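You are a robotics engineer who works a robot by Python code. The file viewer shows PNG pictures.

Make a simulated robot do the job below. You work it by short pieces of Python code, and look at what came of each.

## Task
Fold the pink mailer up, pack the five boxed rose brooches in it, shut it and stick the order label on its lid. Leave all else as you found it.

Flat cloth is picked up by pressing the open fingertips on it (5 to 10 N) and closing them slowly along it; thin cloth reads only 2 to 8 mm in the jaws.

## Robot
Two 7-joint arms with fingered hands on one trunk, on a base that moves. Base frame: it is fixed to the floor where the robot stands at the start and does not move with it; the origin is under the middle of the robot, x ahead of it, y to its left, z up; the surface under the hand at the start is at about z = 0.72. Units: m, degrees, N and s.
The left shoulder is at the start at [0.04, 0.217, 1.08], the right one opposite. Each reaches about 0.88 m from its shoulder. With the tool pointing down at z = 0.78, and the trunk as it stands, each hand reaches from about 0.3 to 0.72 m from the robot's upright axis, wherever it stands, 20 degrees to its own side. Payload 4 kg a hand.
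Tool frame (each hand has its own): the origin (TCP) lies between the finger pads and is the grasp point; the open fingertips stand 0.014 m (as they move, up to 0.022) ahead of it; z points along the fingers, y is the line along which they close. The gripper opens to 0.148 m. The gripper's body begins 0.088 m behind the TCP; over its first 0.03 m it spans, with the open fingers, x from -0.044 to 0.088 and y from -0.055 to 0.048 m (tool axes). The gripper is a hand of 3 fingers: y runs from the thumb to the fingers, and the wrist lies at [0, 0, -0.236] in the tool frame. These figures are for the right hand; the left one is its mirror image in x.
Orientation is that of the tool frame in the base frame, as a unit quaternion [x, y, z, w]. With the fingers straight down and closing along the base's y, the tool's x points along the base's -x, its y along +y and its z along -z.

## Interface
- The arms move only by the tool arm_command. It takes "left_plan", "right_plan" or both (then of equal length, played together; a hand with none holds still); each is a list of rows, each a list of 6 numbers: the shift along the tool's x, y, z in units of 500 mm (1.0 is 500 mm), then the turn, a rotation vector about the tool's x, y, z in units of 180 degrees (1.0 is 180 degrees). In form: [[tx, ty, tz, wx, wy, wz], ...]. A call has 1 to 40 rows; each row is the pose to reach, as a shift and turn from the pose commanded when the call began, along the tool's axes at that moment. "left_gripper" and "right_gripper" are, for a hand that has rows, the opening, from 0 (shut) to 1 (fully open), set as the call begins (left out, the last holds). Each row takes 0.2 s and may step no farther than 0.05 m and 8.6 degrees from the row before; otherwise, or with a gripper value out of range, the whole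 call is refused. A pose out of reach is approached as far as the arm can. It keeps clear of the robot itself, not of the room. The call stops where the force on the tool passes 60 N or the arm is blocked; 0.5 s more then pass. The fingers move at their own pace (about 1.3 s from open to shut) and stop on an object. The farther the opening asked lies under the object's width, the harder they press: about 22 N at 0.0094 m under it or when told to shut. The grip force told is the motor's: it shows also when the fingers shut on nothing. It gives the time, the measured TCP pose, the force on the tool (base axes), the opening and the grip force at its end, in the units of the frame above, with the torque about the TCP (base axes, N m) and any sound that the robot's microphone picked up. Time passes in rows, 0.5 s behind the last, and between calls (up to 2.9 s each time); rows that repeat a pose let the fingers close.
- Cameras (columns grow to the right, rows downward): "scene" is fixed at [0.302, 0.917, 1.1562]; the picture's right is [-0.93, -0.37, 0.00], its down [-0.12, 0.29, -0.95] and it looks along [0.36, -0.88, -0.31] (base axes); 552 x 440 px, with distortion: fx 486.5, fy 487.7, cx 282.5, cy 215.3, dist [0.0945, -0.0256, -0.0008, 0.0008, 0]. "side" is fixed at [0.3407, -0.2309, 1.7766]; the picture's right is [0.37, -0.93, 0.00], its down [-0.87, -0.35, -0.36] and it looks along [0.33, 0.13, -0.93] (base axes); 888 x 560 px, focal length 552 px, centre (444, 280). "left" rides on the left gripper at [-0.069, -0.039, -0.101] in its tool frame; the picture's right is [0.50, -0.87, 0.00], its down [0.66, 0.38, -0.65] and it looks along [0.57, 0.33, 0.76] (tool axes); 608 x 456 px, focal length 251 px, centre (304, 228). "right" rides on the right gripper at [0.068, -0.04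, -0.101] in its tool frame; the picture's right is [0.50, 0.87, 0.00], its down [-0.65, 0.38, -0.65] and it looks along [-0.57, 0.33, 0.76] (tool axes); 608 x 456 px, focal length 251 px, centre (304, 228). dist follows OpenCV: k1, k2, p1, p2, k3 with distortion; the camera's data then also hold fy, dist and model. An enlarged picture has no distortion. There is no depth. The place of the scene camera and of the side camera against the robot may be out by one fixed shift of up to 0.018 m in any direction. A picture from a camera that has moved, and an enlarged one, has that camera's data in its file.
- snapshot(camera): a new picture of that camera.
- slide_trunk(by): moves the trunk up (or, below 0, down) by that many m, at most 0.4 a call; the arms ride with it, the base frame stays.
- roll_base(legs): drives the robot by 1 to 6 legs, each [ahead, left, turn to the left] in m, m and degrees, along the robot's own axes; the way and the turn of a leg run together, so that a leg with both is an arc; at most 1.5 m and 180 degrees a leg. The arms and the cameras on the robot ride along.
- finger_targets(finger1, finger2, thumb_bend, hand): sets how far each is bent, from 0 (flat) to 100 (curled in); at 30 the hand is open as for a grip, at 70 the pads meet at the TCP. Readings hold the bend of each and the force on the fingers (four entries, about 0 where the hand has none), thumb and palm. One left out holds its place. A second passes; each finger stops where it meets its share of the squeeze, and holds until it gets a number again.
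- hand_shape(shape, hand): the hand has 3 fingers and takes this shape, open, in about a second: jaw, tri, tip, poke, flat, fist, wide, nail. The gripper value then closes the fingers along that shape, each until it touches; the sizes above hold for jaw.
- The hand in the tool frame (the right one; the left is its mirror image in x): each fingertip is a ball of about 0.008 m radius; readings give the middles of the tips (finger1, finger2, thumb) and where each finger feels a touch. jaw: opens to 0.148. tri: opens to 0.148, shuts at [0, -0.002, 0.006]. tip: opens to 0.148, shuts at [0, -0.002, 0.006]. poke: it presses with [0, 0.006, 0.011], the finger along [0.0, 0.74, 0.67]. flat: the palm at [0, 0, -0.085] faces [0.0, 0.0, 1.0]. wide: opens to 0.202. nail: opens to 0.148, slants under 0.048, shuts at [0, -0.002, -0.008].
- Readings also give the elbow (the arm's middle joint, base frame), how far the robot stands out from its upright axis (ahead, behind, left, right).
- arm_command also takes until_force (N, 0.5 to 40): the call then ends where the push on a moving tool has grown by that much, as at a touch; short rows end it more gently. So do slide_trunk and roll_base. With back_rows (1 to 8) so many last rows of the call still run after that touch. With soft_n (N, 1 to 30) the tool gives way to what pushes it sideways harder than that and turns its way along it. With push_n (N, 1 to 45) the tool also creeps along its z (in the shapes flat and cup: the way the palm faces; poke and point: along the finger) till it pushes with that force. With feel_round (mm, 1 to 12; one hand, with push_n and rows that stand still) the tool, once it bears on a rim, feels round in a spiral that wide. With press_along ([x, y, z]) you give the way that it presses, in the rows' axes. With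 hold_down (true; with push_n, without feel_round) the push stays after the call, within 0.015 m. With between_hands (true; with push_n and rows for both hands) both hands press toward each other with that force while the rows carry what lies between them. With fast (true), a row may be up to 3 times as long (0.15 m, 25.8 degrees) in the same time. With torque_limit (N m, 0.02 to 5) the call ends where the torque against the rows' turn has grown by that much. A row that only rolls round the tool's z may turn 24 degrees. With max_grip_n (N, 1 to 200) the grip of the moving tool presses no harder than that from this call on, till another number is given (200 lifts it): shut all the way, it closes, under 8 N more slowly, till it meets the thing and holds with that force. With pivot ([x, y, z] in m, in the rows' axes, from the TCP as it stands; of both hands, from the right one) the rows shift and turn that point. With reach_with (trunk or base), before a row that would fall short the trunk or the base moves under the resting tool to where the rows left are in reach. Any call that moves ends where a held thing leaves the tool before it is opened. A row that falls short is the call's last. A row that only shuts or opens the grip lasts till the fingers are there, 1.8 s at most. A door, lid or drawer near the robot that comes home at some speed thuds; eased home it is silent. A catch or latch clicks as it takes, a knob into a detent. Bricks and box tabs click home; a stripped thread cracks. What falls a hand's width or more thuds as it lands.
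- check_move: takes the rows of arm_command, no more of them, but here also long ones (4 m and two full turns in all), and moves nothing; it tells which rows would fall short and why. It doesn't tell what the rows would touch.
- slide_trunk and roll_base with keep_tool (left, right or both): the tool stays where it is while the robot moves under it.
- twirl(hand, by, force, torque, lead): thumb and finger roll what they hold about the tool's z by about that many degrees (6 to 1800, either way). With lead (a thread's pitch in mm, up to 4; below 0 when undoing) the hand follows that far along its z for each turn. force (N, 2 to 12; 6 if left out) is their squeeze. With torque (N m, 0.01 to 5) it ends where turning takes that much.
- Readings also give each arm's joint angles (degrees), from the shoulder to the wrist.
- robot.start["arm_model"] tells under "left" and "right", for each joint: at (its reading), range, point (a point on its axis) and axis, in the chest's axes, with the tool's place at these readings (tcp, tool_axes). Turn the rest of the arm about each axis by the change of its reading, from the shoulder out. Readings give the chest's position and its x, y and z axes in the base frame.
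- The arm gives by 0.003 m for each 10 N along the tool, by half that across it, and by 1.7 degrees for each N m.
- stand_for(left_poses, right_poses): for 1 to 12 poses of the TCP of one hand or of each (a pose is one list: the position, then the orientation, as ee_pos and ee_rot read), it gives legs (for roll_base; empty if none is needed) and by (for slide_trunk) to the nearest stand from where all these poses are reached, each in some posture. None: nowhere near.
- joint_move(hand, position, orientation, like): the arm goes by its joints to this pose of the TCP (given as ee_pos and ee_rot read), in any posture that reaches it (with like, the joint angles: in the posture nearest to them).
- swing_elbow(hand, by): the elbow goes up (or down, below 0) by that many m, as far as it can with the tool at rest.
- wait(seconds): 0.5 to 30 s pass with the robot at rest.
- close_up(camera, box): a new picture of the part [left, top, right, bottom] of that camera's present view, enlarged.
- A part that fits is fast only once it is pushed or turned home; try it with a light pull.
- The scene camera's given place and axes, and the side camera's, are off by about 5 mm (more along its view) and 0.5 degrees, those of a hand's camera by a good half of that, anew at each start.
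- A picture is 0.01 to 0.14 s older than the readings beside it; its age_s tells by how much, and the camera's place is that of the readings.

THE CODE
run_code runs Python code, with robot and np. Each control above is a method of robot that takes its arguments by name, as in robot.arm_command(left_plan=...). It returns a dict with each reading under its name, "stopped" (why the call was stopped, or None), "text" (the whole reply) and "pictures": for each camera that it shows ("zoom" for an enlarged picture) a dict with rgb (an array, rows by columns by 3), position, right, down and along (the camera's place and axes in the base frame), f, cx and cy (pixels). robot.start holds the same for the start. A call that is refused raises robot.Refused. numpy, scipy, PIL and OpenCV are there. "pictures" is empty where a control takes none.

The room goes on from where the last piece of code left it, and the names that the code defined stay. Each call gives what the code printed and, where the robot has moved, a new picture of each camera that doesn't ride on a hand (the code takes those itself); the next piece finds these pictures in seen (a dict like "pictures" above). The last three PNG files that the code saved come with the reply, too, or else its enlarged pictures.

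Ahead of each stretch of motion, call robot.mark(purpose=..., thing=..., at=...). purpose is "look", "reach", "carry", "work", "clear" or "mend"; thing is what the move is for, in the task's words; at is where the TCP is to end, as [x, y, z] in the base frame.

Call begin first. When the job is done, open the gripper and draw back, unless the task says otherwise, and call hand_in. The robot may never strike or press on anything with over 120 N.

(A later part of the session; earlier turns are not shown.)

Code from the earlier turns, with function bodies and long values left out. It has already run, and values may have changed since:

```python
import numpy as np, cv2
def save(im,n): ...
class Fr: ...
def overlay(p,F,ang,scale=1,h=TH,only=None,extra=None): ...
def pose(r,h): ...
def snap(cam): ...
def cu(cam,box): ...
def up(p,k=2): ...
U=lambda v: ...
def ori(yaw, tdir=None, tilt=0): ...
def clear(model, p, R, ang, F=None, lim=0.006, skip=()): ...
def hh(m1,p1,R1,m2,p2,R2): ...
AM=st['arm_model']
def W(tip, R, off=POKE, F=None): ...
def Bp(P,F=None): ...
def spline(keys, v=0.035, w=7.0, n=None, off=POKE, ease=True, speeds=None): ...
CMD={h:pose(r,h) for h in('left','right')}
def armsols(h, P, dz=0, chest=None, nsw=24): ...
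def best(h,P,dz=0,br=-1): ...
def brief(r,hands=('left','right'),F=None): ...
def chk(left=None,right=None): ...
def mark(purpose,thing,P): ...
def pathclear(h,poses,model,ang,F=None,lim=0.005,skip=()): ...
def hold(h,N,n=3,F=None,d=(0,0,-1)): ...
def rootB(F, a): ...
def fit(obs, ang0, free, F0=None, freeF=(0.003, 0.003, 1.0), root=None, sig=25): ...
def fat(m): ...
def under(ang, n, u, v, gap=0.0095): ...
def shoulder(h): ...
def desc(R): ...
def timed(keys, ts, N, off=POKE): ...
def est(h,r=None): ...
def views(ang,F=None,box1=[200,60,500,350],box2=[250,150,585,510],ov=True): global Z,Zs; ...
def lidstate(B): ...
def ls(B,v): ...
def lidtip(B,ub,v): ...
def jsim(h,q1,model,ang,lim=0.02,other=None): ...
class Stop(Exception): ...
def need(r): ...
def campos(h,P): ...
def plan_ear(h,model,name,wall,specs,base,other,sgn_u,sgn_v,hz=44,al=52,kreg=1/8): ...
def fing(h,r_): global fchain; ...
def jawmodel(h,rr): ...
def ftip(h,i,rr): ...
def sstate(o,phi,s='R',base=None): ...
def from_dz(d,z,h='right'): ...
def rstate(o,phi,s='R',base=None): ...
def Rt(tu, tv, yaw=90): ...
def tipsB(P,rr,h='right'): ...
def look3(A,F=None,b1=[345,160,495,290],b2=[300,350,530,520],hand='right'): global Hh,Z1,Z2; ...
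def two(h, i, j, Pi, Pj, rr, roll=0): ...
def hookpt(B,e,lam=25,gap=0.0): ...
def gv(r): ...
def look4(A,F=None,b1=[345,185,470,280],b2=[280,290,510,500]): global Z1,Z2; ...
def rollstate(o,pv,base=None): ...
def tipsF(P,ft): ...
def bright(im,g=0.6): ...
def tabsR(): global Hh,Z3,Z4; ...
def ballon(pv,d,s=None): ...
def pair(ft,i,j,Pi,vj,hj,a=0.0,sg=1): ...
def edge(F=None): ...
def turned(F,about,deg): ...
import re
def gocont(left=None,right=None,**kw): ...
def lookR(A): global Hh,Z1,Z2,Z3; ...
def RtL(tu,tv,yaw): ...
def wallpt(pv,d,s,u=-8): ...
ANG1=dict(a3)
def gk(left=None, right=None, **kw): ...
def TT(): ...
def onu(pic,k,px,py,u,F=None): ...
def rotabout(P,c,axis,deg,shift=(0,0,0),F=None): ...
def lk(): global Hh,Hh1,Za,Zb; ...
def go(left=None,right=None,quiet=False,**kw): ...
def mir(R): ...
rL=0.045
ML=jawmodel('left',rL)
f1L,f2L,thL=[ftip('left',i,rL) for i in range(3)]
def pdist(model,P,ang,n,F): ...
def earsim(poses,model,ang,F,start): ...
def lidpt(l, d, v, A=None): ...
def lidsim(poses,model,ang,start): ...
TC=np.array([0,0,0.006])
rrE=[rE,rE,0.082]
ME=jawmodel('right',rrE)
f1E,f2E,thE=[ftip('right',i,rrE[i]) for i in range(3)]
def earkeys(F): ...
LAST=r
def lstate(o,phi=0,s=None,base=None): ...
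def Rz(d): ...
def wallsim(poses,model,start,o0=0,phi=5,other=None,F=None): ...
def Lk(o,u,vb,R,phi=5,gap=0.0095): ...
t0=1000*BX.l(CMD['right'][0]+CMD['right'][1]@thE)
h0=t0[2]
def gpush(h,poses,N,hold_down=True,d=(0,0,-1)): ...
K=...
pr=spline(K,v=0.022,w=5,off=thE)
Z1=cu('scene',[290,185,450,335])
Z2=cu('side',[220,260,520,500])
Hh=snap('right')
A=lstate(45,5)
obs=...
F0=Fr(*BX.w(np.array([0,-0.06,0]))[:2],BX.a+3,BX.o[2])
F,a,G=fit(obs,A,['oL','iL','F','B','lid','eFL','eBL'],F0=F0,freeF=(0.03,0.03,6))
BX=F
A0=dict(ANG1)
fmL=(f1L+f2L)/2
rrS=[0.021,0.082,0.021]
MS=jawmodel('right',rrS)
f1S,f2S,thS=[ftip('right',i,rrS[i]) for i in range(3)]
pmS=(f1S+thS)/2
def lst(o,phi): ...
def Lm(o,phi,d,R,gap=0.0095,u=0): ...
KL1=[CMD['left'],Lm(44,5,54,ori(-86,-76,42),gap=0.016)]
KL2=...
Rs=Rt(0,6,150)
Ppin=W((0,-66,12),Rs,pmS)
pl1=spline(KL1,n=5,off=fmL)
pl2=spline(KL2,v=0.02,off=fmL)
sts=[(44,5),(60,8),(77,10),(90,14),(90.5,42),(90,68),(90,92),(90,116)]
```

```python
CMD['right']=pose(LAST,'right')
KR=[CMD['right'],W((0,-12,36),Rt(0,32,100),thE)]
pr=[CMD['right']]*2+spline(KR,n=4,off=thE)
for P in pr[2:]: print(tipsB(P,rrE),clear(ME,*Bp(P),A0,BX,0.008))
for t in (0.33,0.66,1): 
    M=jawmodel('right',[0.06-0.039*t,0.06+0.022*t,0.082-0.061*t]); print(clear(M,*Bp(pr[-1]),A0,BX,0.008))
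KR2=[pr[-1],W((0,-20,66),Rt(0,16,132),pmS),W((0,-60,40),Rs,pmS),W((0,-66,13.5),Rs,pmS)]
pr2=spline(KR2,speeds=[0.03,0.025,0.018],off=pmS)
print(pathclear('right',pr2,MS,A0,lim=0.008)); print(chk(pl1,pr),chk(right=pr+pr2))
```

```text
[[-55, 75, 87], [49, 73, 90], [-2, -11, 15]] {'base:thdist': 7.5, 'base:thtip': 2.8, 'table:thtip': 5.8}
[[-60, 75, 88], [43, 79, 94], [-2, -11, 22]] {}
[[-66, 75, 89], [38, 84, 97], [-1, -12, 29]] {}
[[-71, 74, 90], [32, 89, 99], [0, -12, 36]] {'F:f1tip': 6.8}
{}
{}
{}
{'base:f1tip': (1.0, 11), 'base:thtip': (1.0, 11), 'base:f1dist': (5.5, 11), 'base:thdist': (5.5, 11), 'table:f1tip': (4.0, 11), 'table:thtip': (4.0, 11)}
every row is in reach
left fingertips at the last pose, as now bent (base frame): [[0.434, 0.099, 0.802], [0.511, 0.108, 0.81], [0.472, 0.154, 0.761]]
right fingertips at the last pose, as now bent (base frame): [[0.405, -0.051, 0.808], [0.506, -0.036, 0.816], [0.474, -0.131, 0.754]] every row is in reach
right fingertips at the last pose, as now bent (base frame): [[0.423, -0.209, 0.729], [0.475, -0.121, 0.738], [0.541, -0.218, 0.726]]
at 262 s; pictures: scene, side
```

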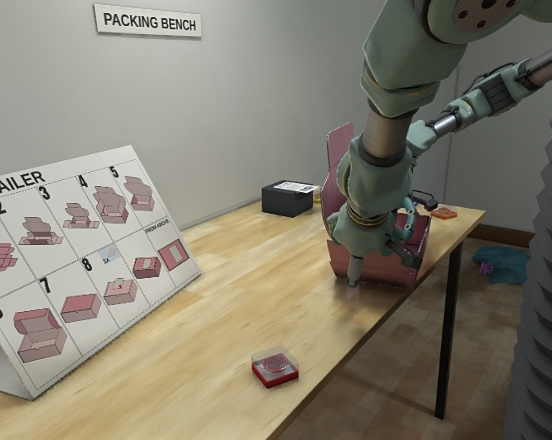

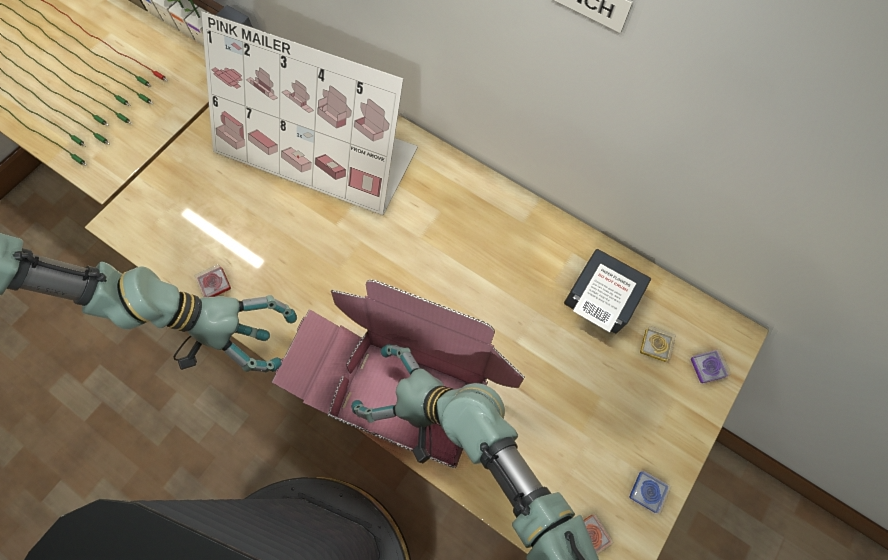

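```python
KR=[CMD['right'],W((1,-12,43),Rt(0,32,100),thE)]
pr=[CMD['right']]*2+spline(KR,n=4,off=thE)
mark('reach','pink mailer left wall',pl1[-1]); r=gk(left=pl1,right=pr)
r=robot.finger_targets(finger1=63,finger2=30,thumb_bend=63,hand='right'); LAST=r; brief(r); TT()
Z2=cu('side',[220,260,520,500]); Hh=snap('right'); A=lst(44,5)
save(overlay(Z2,BX,A,1.5),'b.png'); save(overlay(Hh,BX,A,2),'c.png')
```

```text
t 265.1 stopped: None chest z 1.2287
  left thumb [ -1.8 281.3  40.6] tcp [ -2.3 251.   75.3] F [ 0.9 -0.2  0.1] ff [0.2, 0.0, 0.0, 0.0, 0.0, 0.1] q [87, 38, -140, 98, 12, 7, 45] w 0.0739 err 3.8 0.4
  right thumb [  1.9 -13.   39.2] tcp [-12.4  52.8  87.5] F [-0.2 -0.3  0.6] ff [0.0, 0.0, 0.0, 0.1, 0.0, 0.1] q [64, 38, -93, 98, 100, -55, -32] w 0.1097 err 3.5 0.2
  > left joints allow a turn about the tool's z of: [290.0, -160.0]
  > right joints allow a turn about the tool's z of: [260.0, -140.0]
t 266.4 stopped: None chest z 1.2287
  left thumb [ -1.9 281.4  40.6] tcp [ -2.4 251.1  75.3] F [-0.4  0.3 -0.7] ff [0.4, 0.1, 0.1, 0.0, 0.0, 0.0] q [87, 38, -140, 98, 12, 7, 44] w 0.0739 err 3.9 0.4
  right thumb [-8.5 38.4 69.9] tcp [-12.5  52.9  87.5] F [0.  0.  0.4] ff [0.0, 0.0, 0.0, 0.0, 0.0, 0.0] q [64, 38, -93, 98, 100, -55, -32] w 0.0224 err 3.5 0.2
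  + left_mean force [0.24, 0.05, -0.29]
  + left_touch [[-0.0513, 0.0392, -0.0217], None, None]
  + right_mean force [-0.32, -0.03, 0.11]
left [[-40.1, 226.0, 80.6], [37.0, 234.7, 89.8], [-1.9, 281.4, 40.6]] [50.0, 50.0, 50.0]
right [[-32.9, 61.6, 86.5], [47.9, 100.2, 109.9], [-8.5, 38.4, 69.9]] [63.0, 31.0, 64.0]
at 266 s; pictures: scene, side, b.png, c.png
```

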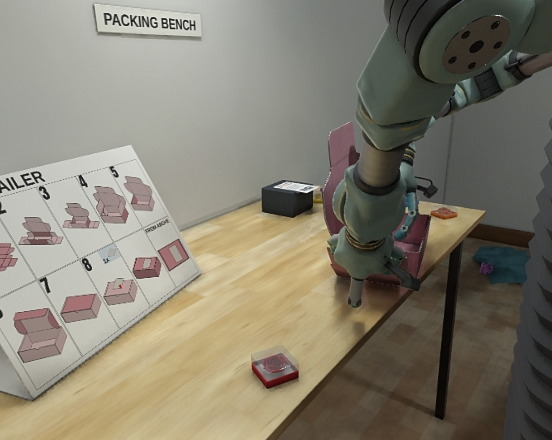

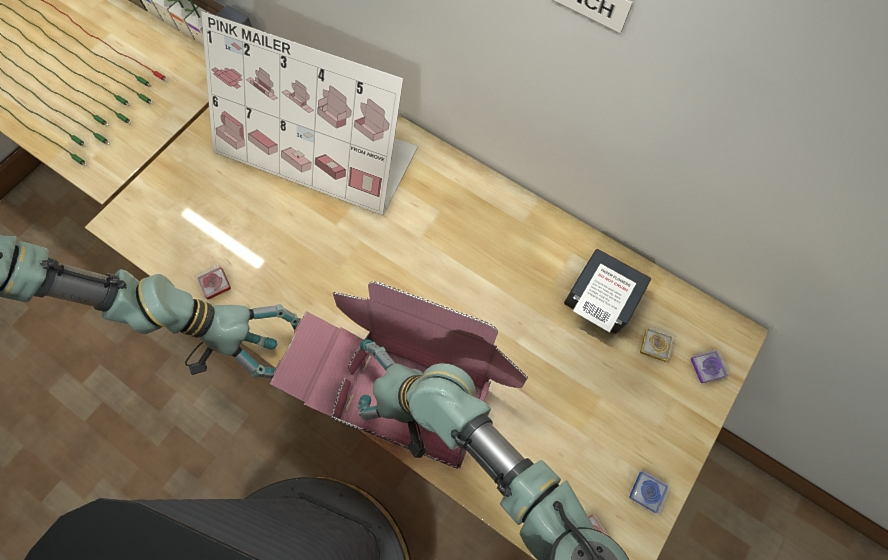

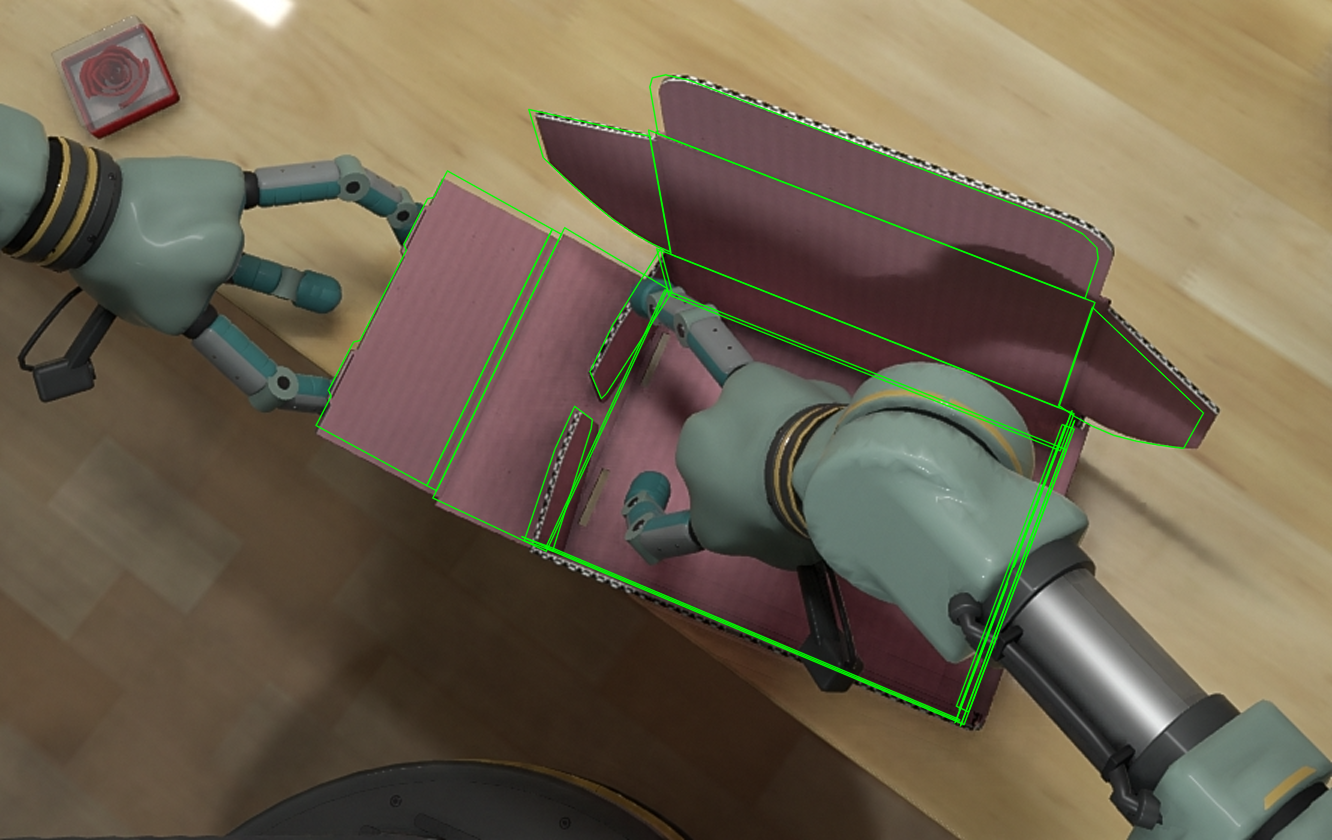

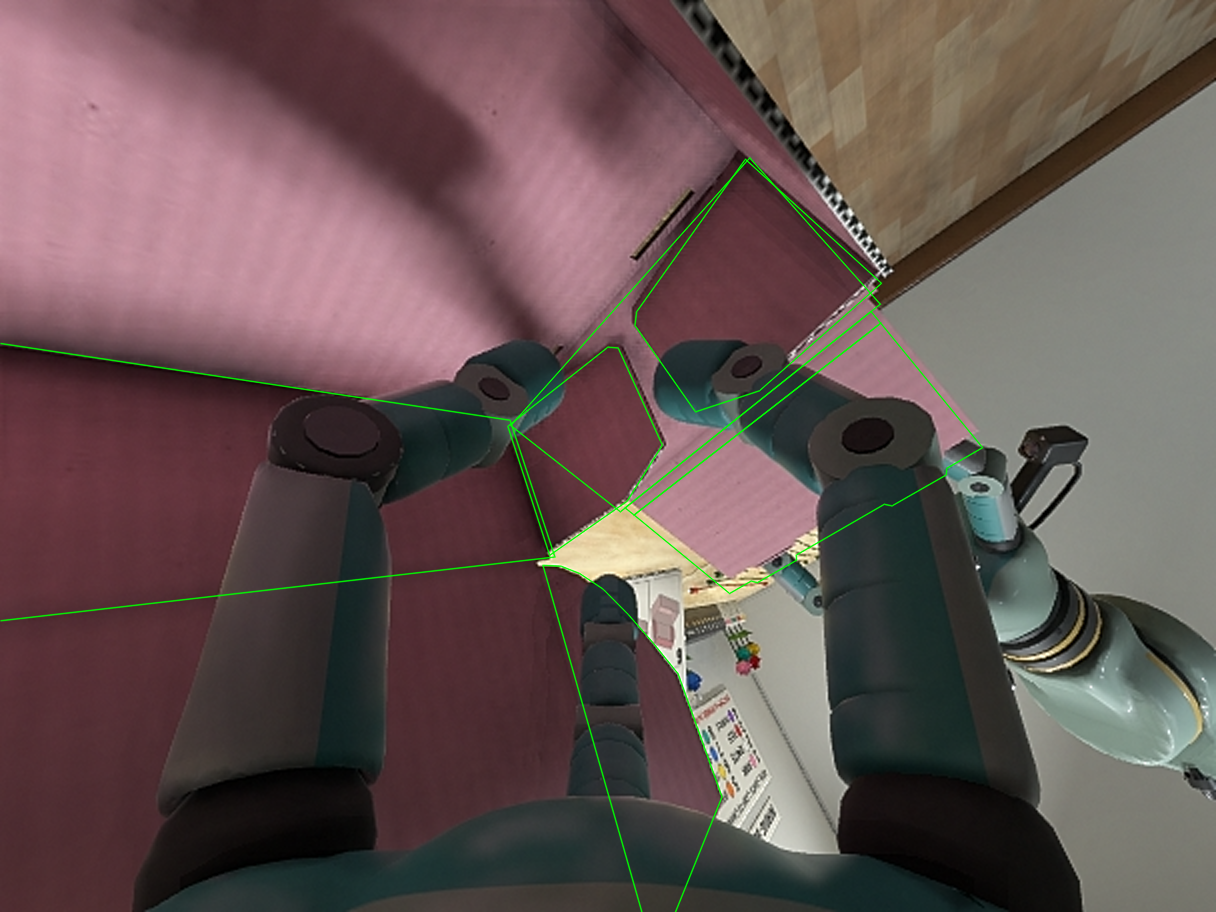

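```python
BX=Fr(*BX.w(np.array([0.0,-0.006,0]))[:2],BX.a+0.6,BX.o[2]); A0=lst(41,5)
CMD['right']=pose(LAST,'right')
KR2=[CMD['right'],W((0,-14,64),Rt(0,16,132),pmS),W((0,-58,40),Rs,pmS),W((0,-64,13.5),Rs,pmS)]
pr2=spline(KR2,speeds=[0.03,0.025,0.018],off=pmS); print(pathclear('right',pr2,MS,A0,lim=0.006))
mark('reach','pink mailer',pr2[-1]); r=gk(right=pr2); mark('work','pink mailer',pr2[-1]); r=hold('right',11,n=4); TT()
Z1=cu('scene',[290,185,450,335]); Z2=cu('side',[220,260,560,500]); Hh=snap('right')
save(overlay(Z1,BX,A0,2.2),'a.png'); save(overlay(Z2,BX,A0,1.6),'b.png'); save(overlay(Hh,BX,A0,2),'c.png')
```

```text
{'base:f1dist': (5.5, 11), 'base:f1tip': (1.0, 11), 'base:thtip': (1.0, 11), 'base:thdist': (5.5, 11), 'table:f1tip': (4.0, 11), 'table:thtip': (4.0, 11)}
t 269.5 stopped: None chest z 1.2286
  left thumb [  2.2 286.9  41.3] tcp [  1.4 256.6  76. ] F [0.1 0.3 0.8] ff [0.3, 0.0, 0.0, 0.1, 0.0, 0.1] q [87, 38, -140, 98, 12, 7, 45] w 0.0739 err 3.0 0.4
  right thumb [ 18.7 -63.   15. ] tcp [  0.7 -53.1  22.2] F [ 0.8 -0.  -0.3] ff [0.0, 0.0, 0.0, 0.0, 0.0, 0.0] q [67, 37, -101, 91, 93, -72, -72] w 0.0208 err 2.1 0.3
  > right joints allow a turn about the tool's z of: [240.0, -100.0]
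  + left_touch [[-0.0507, 0.0387, -0.0202], None, None]
t 270.8 stopped: None chest z 1.2285
  left thumb [  1.8 286.9  41.3] tcp [  0.9 256.6  76. ] F [0.4 0.1 0. ] ff [0.4, 0.0, 0.0, 0.1, 0.1, 0.0] q [87, 38, -140, 98, 12, 7, 45] w 0.0739 err 3.0 0.5
  right thumb [ 18.8 -64.1  11. ] tcp [  1.1 -54.5  18.9] F [-2.8 -2.5 10.9] ff [4.8, 0.0, 0.0, 0.0, 7.3, 0.0] q [66, 36, -101, 90, 92, -72, -72] w 0.021 err 0.0 0.0
  > right joints allow a turn about the tool's z of: [240.0, -100.0]
  + left_mean force [0.18, 0.44, -0.14]
  + left_touch [[-0.0513, 0.0387, -0.0201], None, None]
  + right_mean force [-1.59, -1.76, 9.02]
  + right_still pressing with 11
  + right_touch [[0.0197, 0.0068, 0.0154], None, [0.0045, -0.0221, 0.015]]
left [[-36.8, 231.6, 81.8], [40.1, 239.7, 90.4], [1.8, 286.9, 41.3]] [50.0, 50.0, 50.0]
right [[-16.5, -64.4, 12.0], [0.6, 27.5, 20.5], [18.8, -64.1, 11.0]] [63.0, 30.0, 63.0]
at 271 s; pictures: scene, side, a.png, b.png, c.png
```

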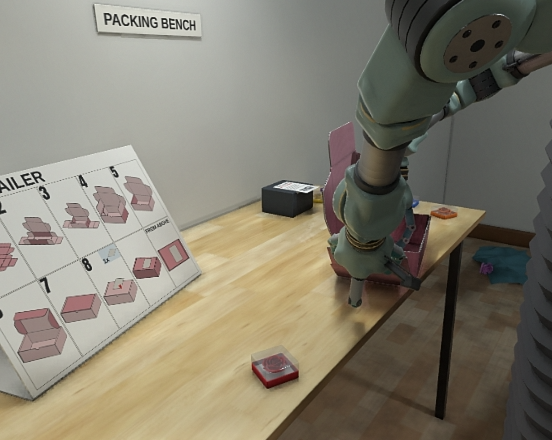

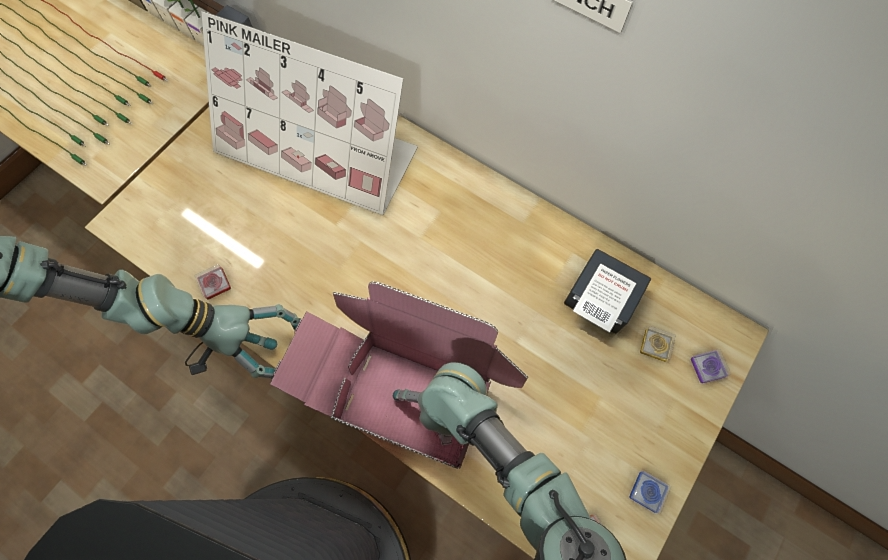

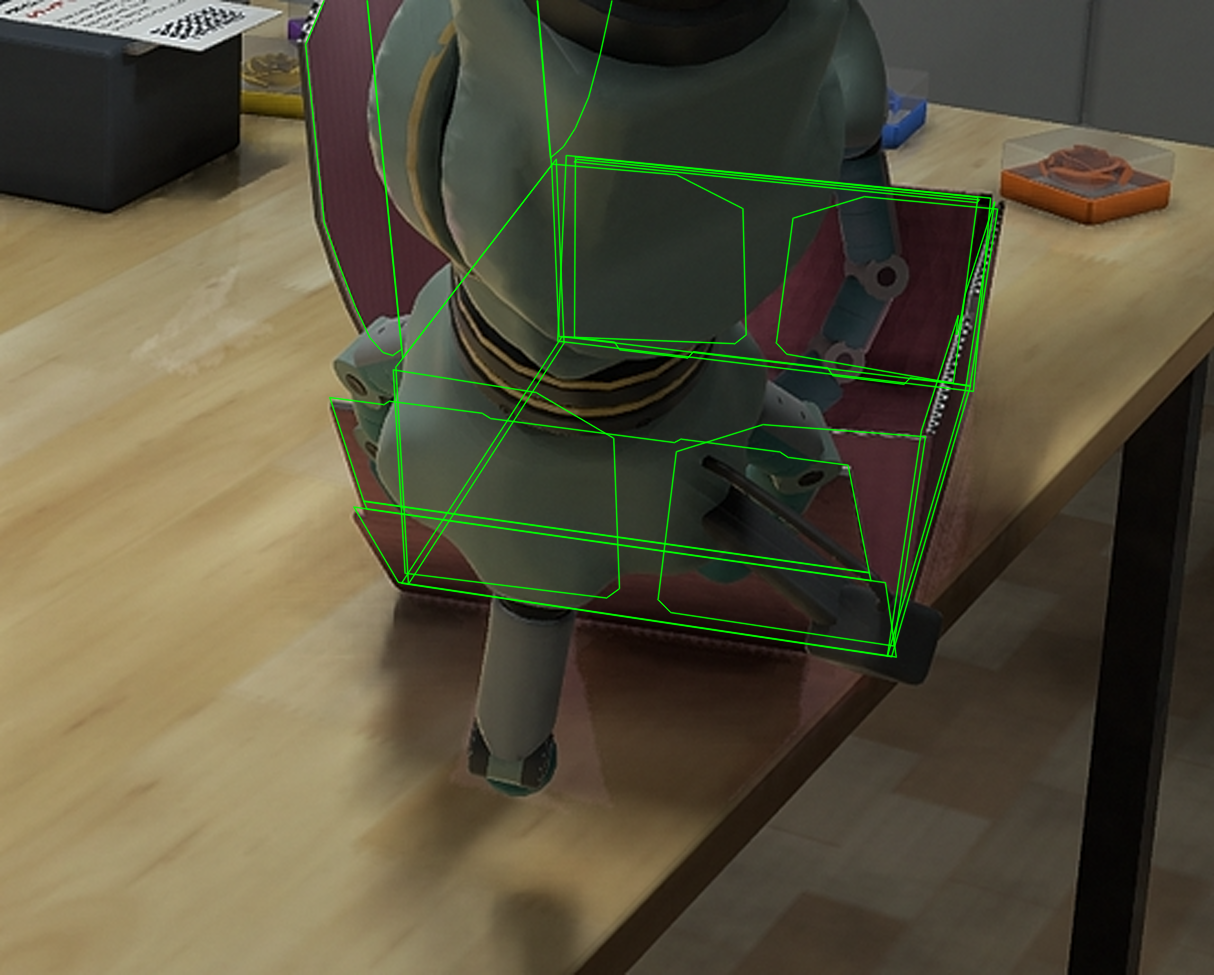

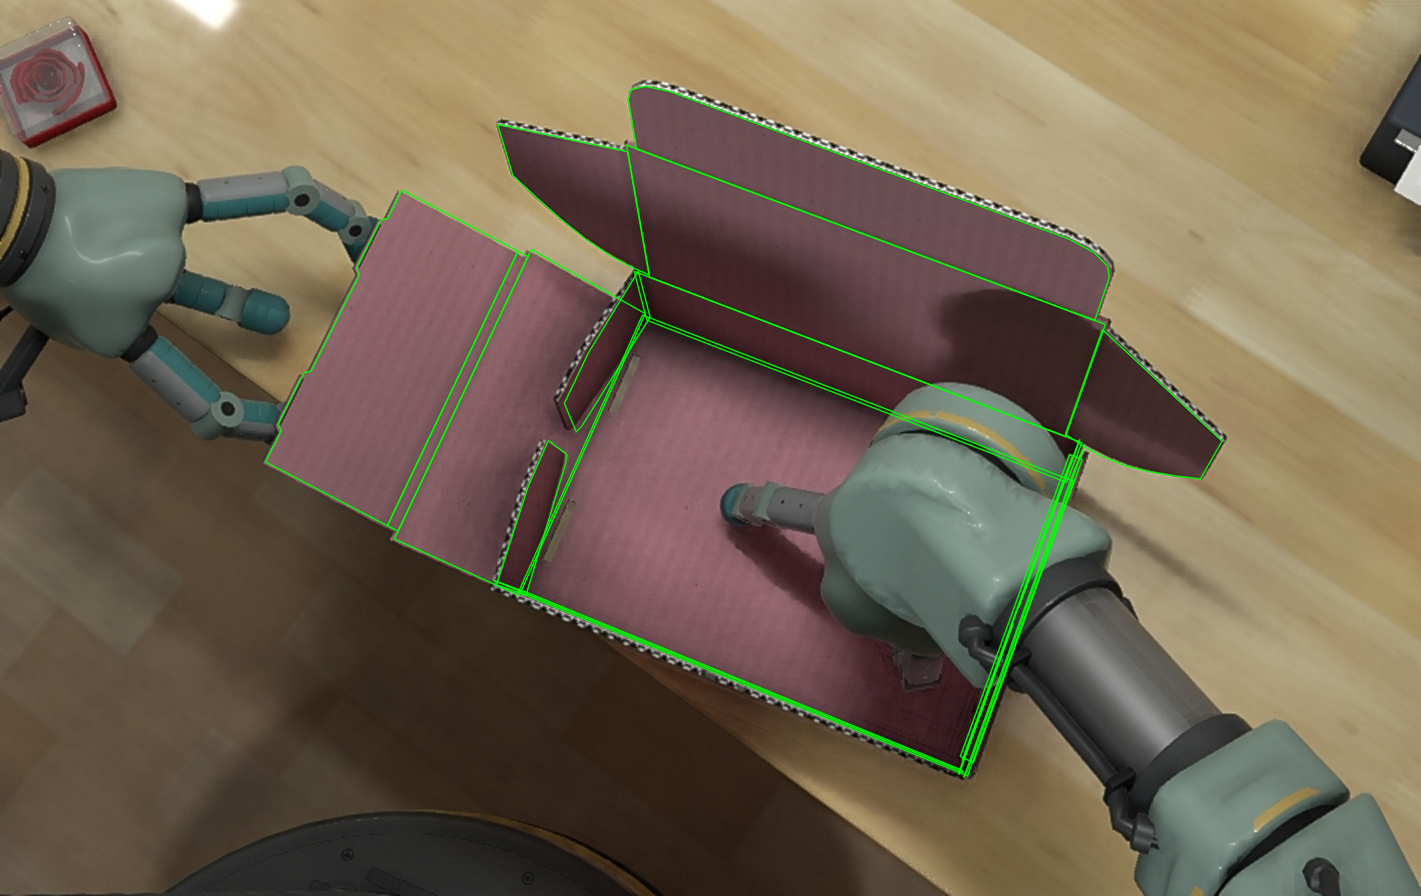

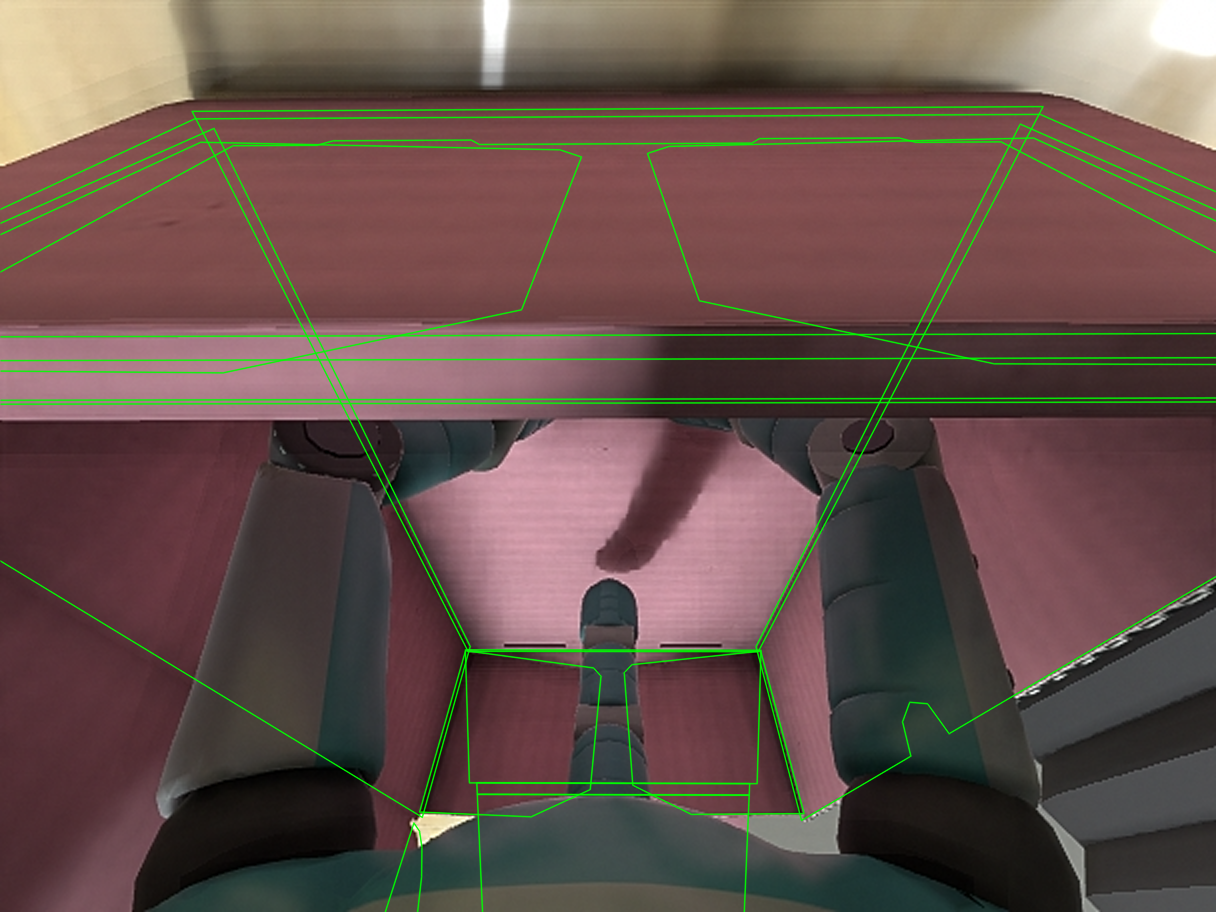

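```python
CMD['left']=pose(LAST,'left')
KL2=[CMD['left'],Lm(60,8,52,ori(-89,-86,37),gap=0.011),Lm(77,10,51,ori(-90,-90,31)),Lm(90,14,50,ori(-90,-90,25)),Lm(90,30,49.5,ori(-90,-90,21))]
pl2=spline(KL2,v=0.022,off=fmL); print(len(pl2),chk(left=pl2))
mark('work','pink mailer left wall',pl2[-1]); r=gk(left=pl2); TT()
A=lst(90,30)
Z1=cu('scene',[300,185,450,315]); Z2=cu('side',[270,290,480,470]); HL=snap('left')
save(overlay(Z1,BX,A,2.2),'a.png'); save(overlay(Z2,BX,A,1.6),'b.png'); save(overlay(HL,BX,A,2),'c.png')
```

```text
9 every row is in reach
left fingertips at the last pose, as now bent (base frame): [[0.434, -0.03, 0.85], [0.512, -0.028, 0.85], [0.472, 0.034, 0.826]]
t 273.1 stopped: None chest z 1.2297
  left thumb [ -0.5 163.8 108.9] tcp [-1.000e-01  1.230e+02  1.304e+02] F [-0.6  2.9  0. ] ff [1.5, 0.8, 0.2, 0.1, 0.0, 0.0] q [105, 4, -147, 97, -60, 17, 146] w 0.0737 err 3.7 0.6
  right thumb [ 18.  -63.   13.6] tcp [  1.2 -53.3  19.6] F [-1.6 -1.8  8.8] ff [4.4, 0.0, 0.0, 0.1, 6.3, 0.0] q [66, 36, -101, 90, 92, -71, -73] w 0.0213 err 1.4 0.3
  > left joints allow a turn about the tool's z of: [320.0, -30.0]
  + left_touch [[-0.0368, 0.0259, 0.0147], [0.0372, 0.0261, 0.015], None]
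  + right_still pressing with 11
  + right_touch [[0.0191, 0.0055, 0.0144], None, [0.0041, -0.022, 0.0141]]
left [[-39.1, 100.1, 132.3], [38.8, 100.2, 132.0], [-0.5, 163.8, 108.9]] [50.0, 50.0, 50.0]
right [[-18.2, -62.9, 14.3], [0.5, 28.7, 21.5], [18.0, -63.0, 13.6]] [63.0, 30.0, 62.0]
at 273 s; pictures: scene, side, a.png, b.png, c.png
```

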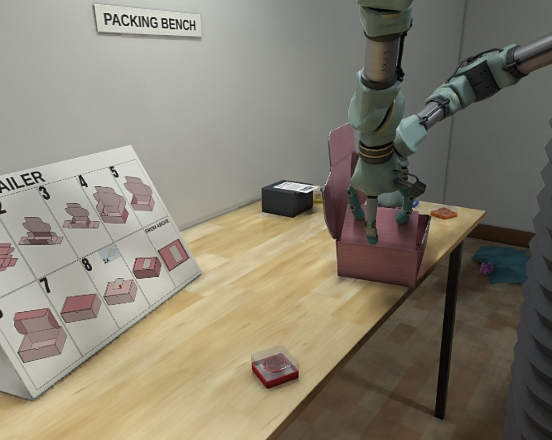

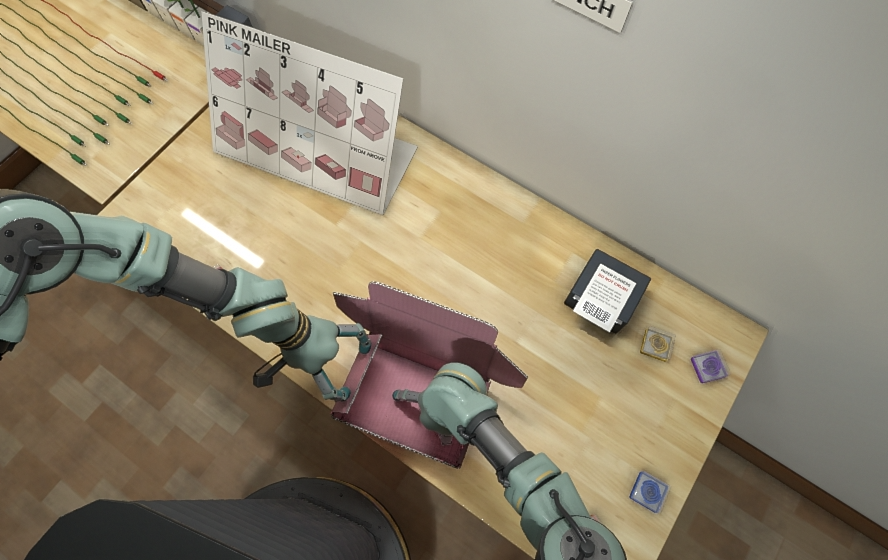

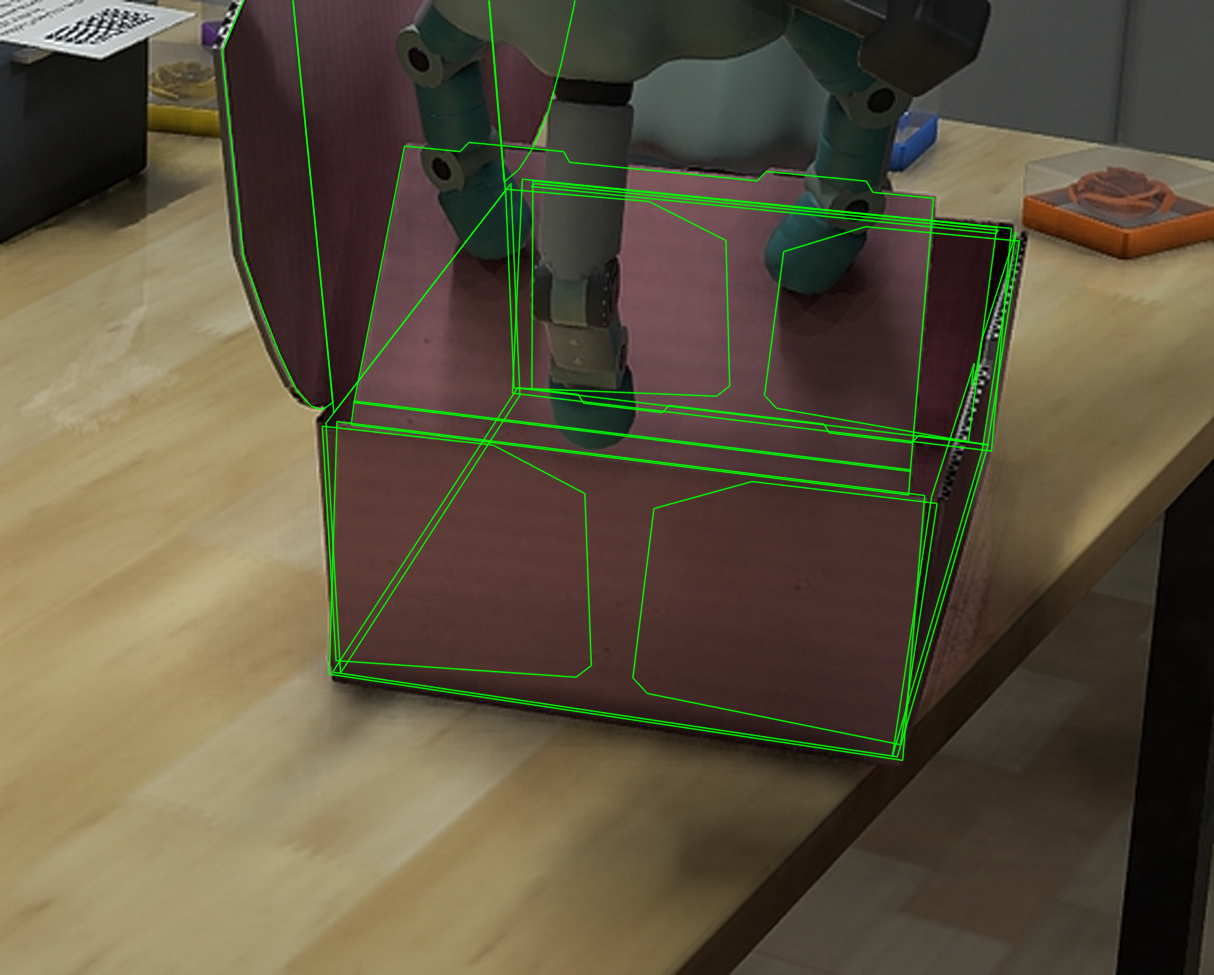

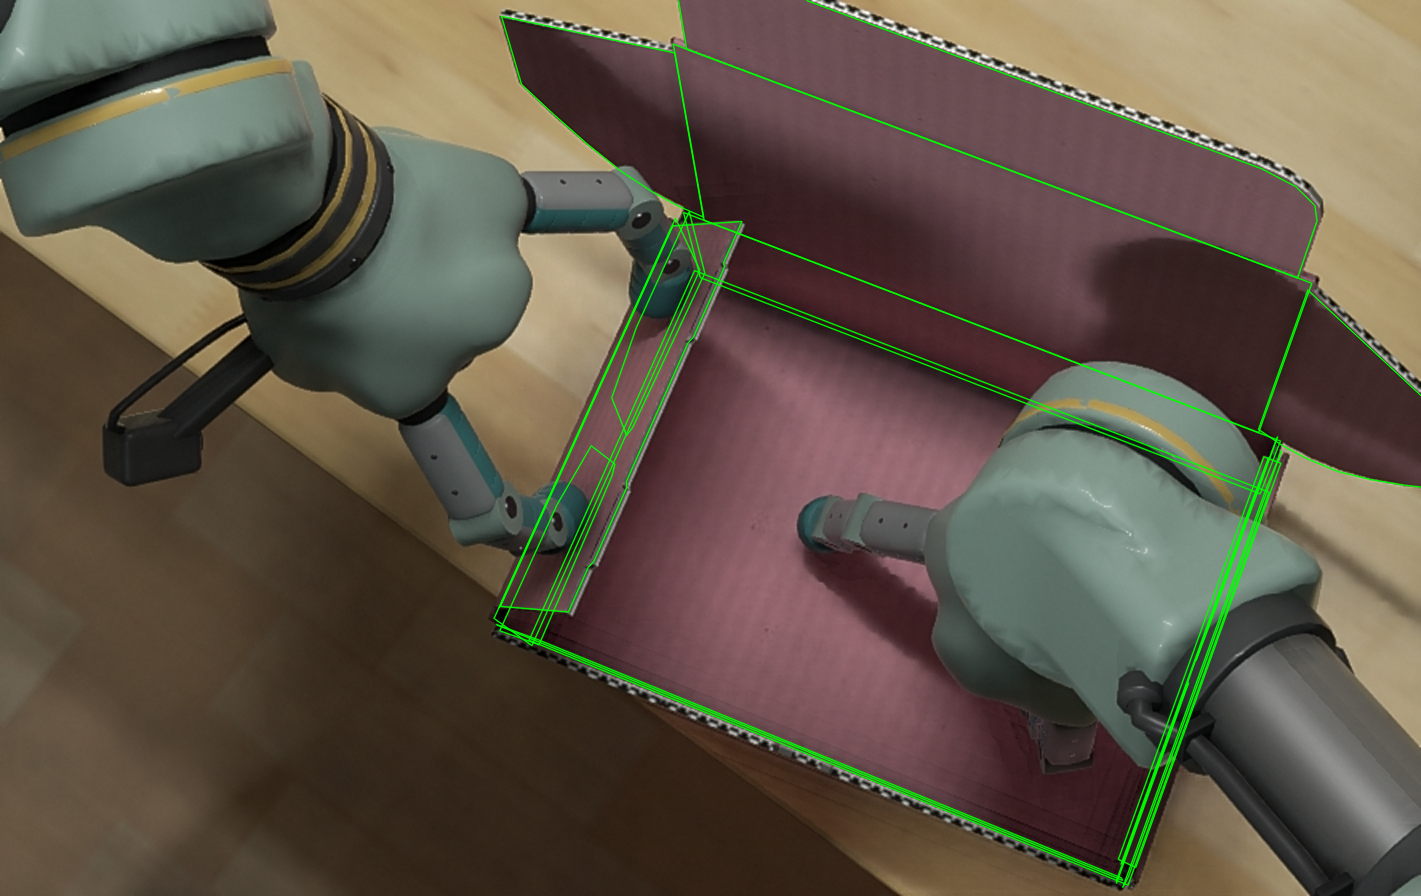

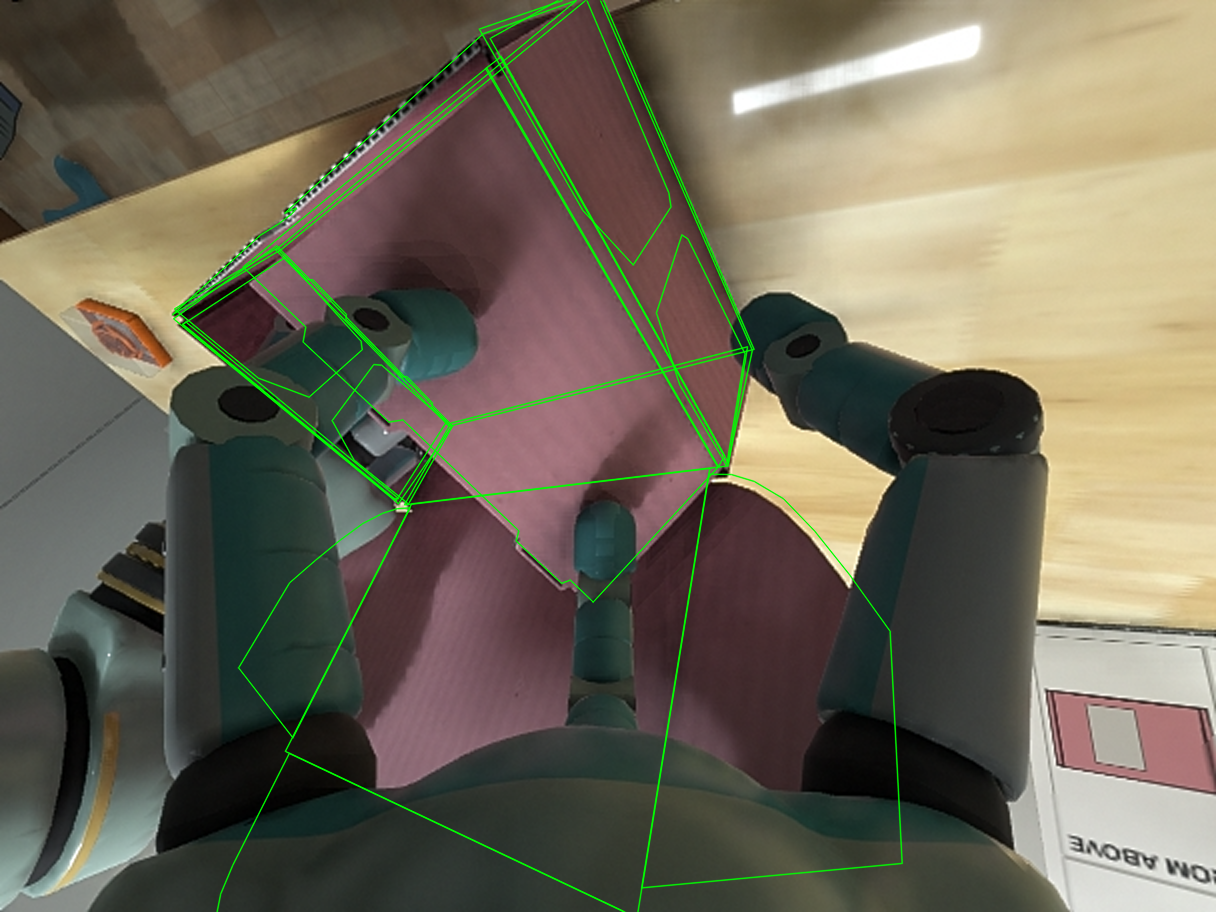

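```python
print(AM['left']['range']); print(LAST['left_elbow'])
CMD['left']=est('left')
KL3=[CMD['left'],Lm(90,48,49,ori(-90,-90,17)),Lm(90,70,48,ori(-90,-90,13)),Lm(90,93,48,ori(-90,-90,11)),Lm(90,116,50,ori(-90,-90,14))]
pl3=spline(KL3,v=0.014,off=fmL); print(len(pl3),chk(left=pl3))
Ppress=W((-10,118,93),ori(-90),np.array([0,0,0.006]))
print(chk(left=pl3+spline([pl3[-1],W((-10,125,115),ori(-90),TC),Ppress],off=TC)))
for P in (KL3[0],KL3[2],KL3[4],Ppress):
    print([(s_[0].round().astype(int).tolist(),round(s_[1]),s_[2].round(2).tolist()) for s_ in armsols('left',P)])
```

```text
[[-66.0, 170.0], [-23.0, 147.0], [-147.0, 147.0], [2.0, 144.0], [-164.0, 164.0], [-164.0, 164.0], [-172.0, 172.0]]
[0.3999, 0.2234, 1.2983]
8 every row is in reach
left fingertips at the last pose, as now bent (base frame): [[0.435, -0.063, 0.787], [0.513, -0.062, 0.787], [0.473, 0.002, 0.77]]
every row is in reach
left fingertips at the last pose, as now bent (base frame): [[0.424, -0.034, 0.81], [0.502, -0.032, 0.81], [0.462, 0.034, 0.81]]
[([70, 23, -91, 95, -124, 75, 142], 30, [0.37, 0.33, 1.11]), ([74, 22, -96, 95, 99, -70, 3], 45, [0.38, 0.33, 1.13])]
[([71, 14, -94, 89, -128, 81, 143], 29, [0.38, 0.28, 1.11]), ([72, 14, -96, 89, 98, -79, 9], 37, [0.38, 0.28, 1.12])]
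[([68, 12, -96, 84, -128, 75, 143], 29, [0.38, 0.27, 1.09]), ([69, 12, -98, 84, 94, -74, 5], 35, [0.38, 0.27, 1.09])]
[([74, 9, -101, 87, -132, 91, 144], 28, [0.39, 0.25, 1.13]), ([72, 10, -98, 87, 101, -94, 19], 33, [0.39, 0.25, 1.12])]
at 273 s; pictures: scene, side
```

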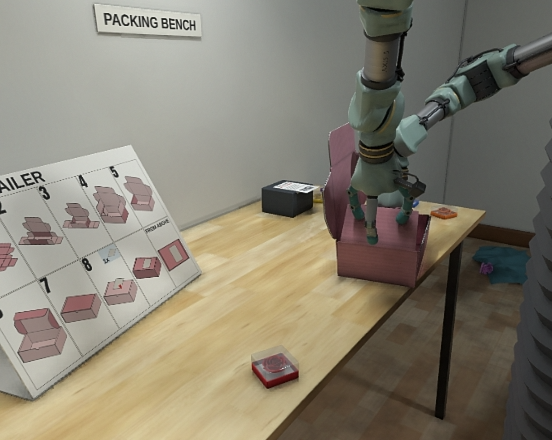

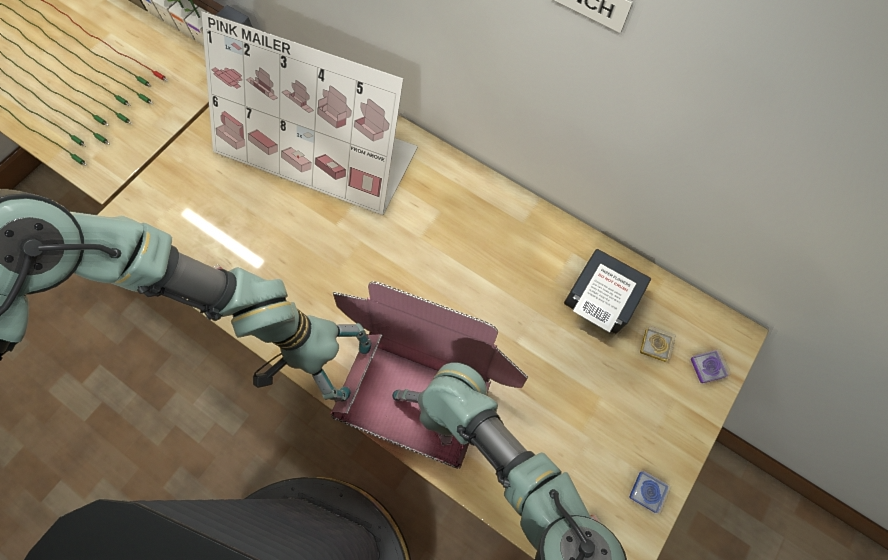

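```python
mark('work','pink mailer left inner wall',pl3[-1]); r=gk(left=pl3); TT()
A=lst(90,116)
Z1=cu('scene',[320,205,440,300]); Z2=cu('side',[270,290,480,470]); HL=snap('left'); Hh=cu('right',[180,270,430,440])
save(np.hstack([overlay(Z1,BX,A,1.5)[:684],overlay(Hh,BX,A,1.5)[:664]]) if False else overlay(Z1,BX,A,2),'a.png'); save(overlay(Z2,BX,A,1.6),'b.png'); save(np.hstack([bright(up(HL,1.5),0.7),bright(up(Hh,1.5),0.7)]),'c.png')
```

```text
t 275.6 stopped: None chest z 1.2284
  left thumb [  1.  133.8  52.6] tcp [ 1.4 91.  69.7] F [ 0.6 -1.1  2.2] ff [1.5, 0.7, 0.0, 0.0, 0.1, 0.0] q [96, -4, -147, 85, -69, 24, 153] w 0.0749 err 2.3 0.4
  right thumb [ 20.5 -62.5  13. ] tcp [  3.1 -53.7  20.4] F [-1.  -2.  14.5] ff [2.0, 0.1, 0.1, 0.0, 11.6, 0.0] q [66, 37, -101, 90, 92, -71, -72] w 0.0205 err 2.6 0.5
  > left joints allow a turn about the tool's z of: [330.0, -20.0]
  + left_touch [[-0.0424, 0.0195, 0.0155], [0.0418, 0.0198, 0.0156], None]
  + right_still pressing with 11
  + right_touch [[0.021, 0.0066, 0.0157], None, [0.0052, -0.021, 0.0156]]
left [[-38.8, 66.9, 69.3], [40.4, 67.1, 70.5], [1.0, 133.8, 52.6]] [50.0, 50.0, 50.0]
right [[-15.6, -62.7, 13.3], [2.6, 28.3, 22.0], [20.5, -62.5, 13.0]] [63.0, 30.0, 64.0]
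at 276 s; pictures: scene, side, a.png, b.png, c.png
```

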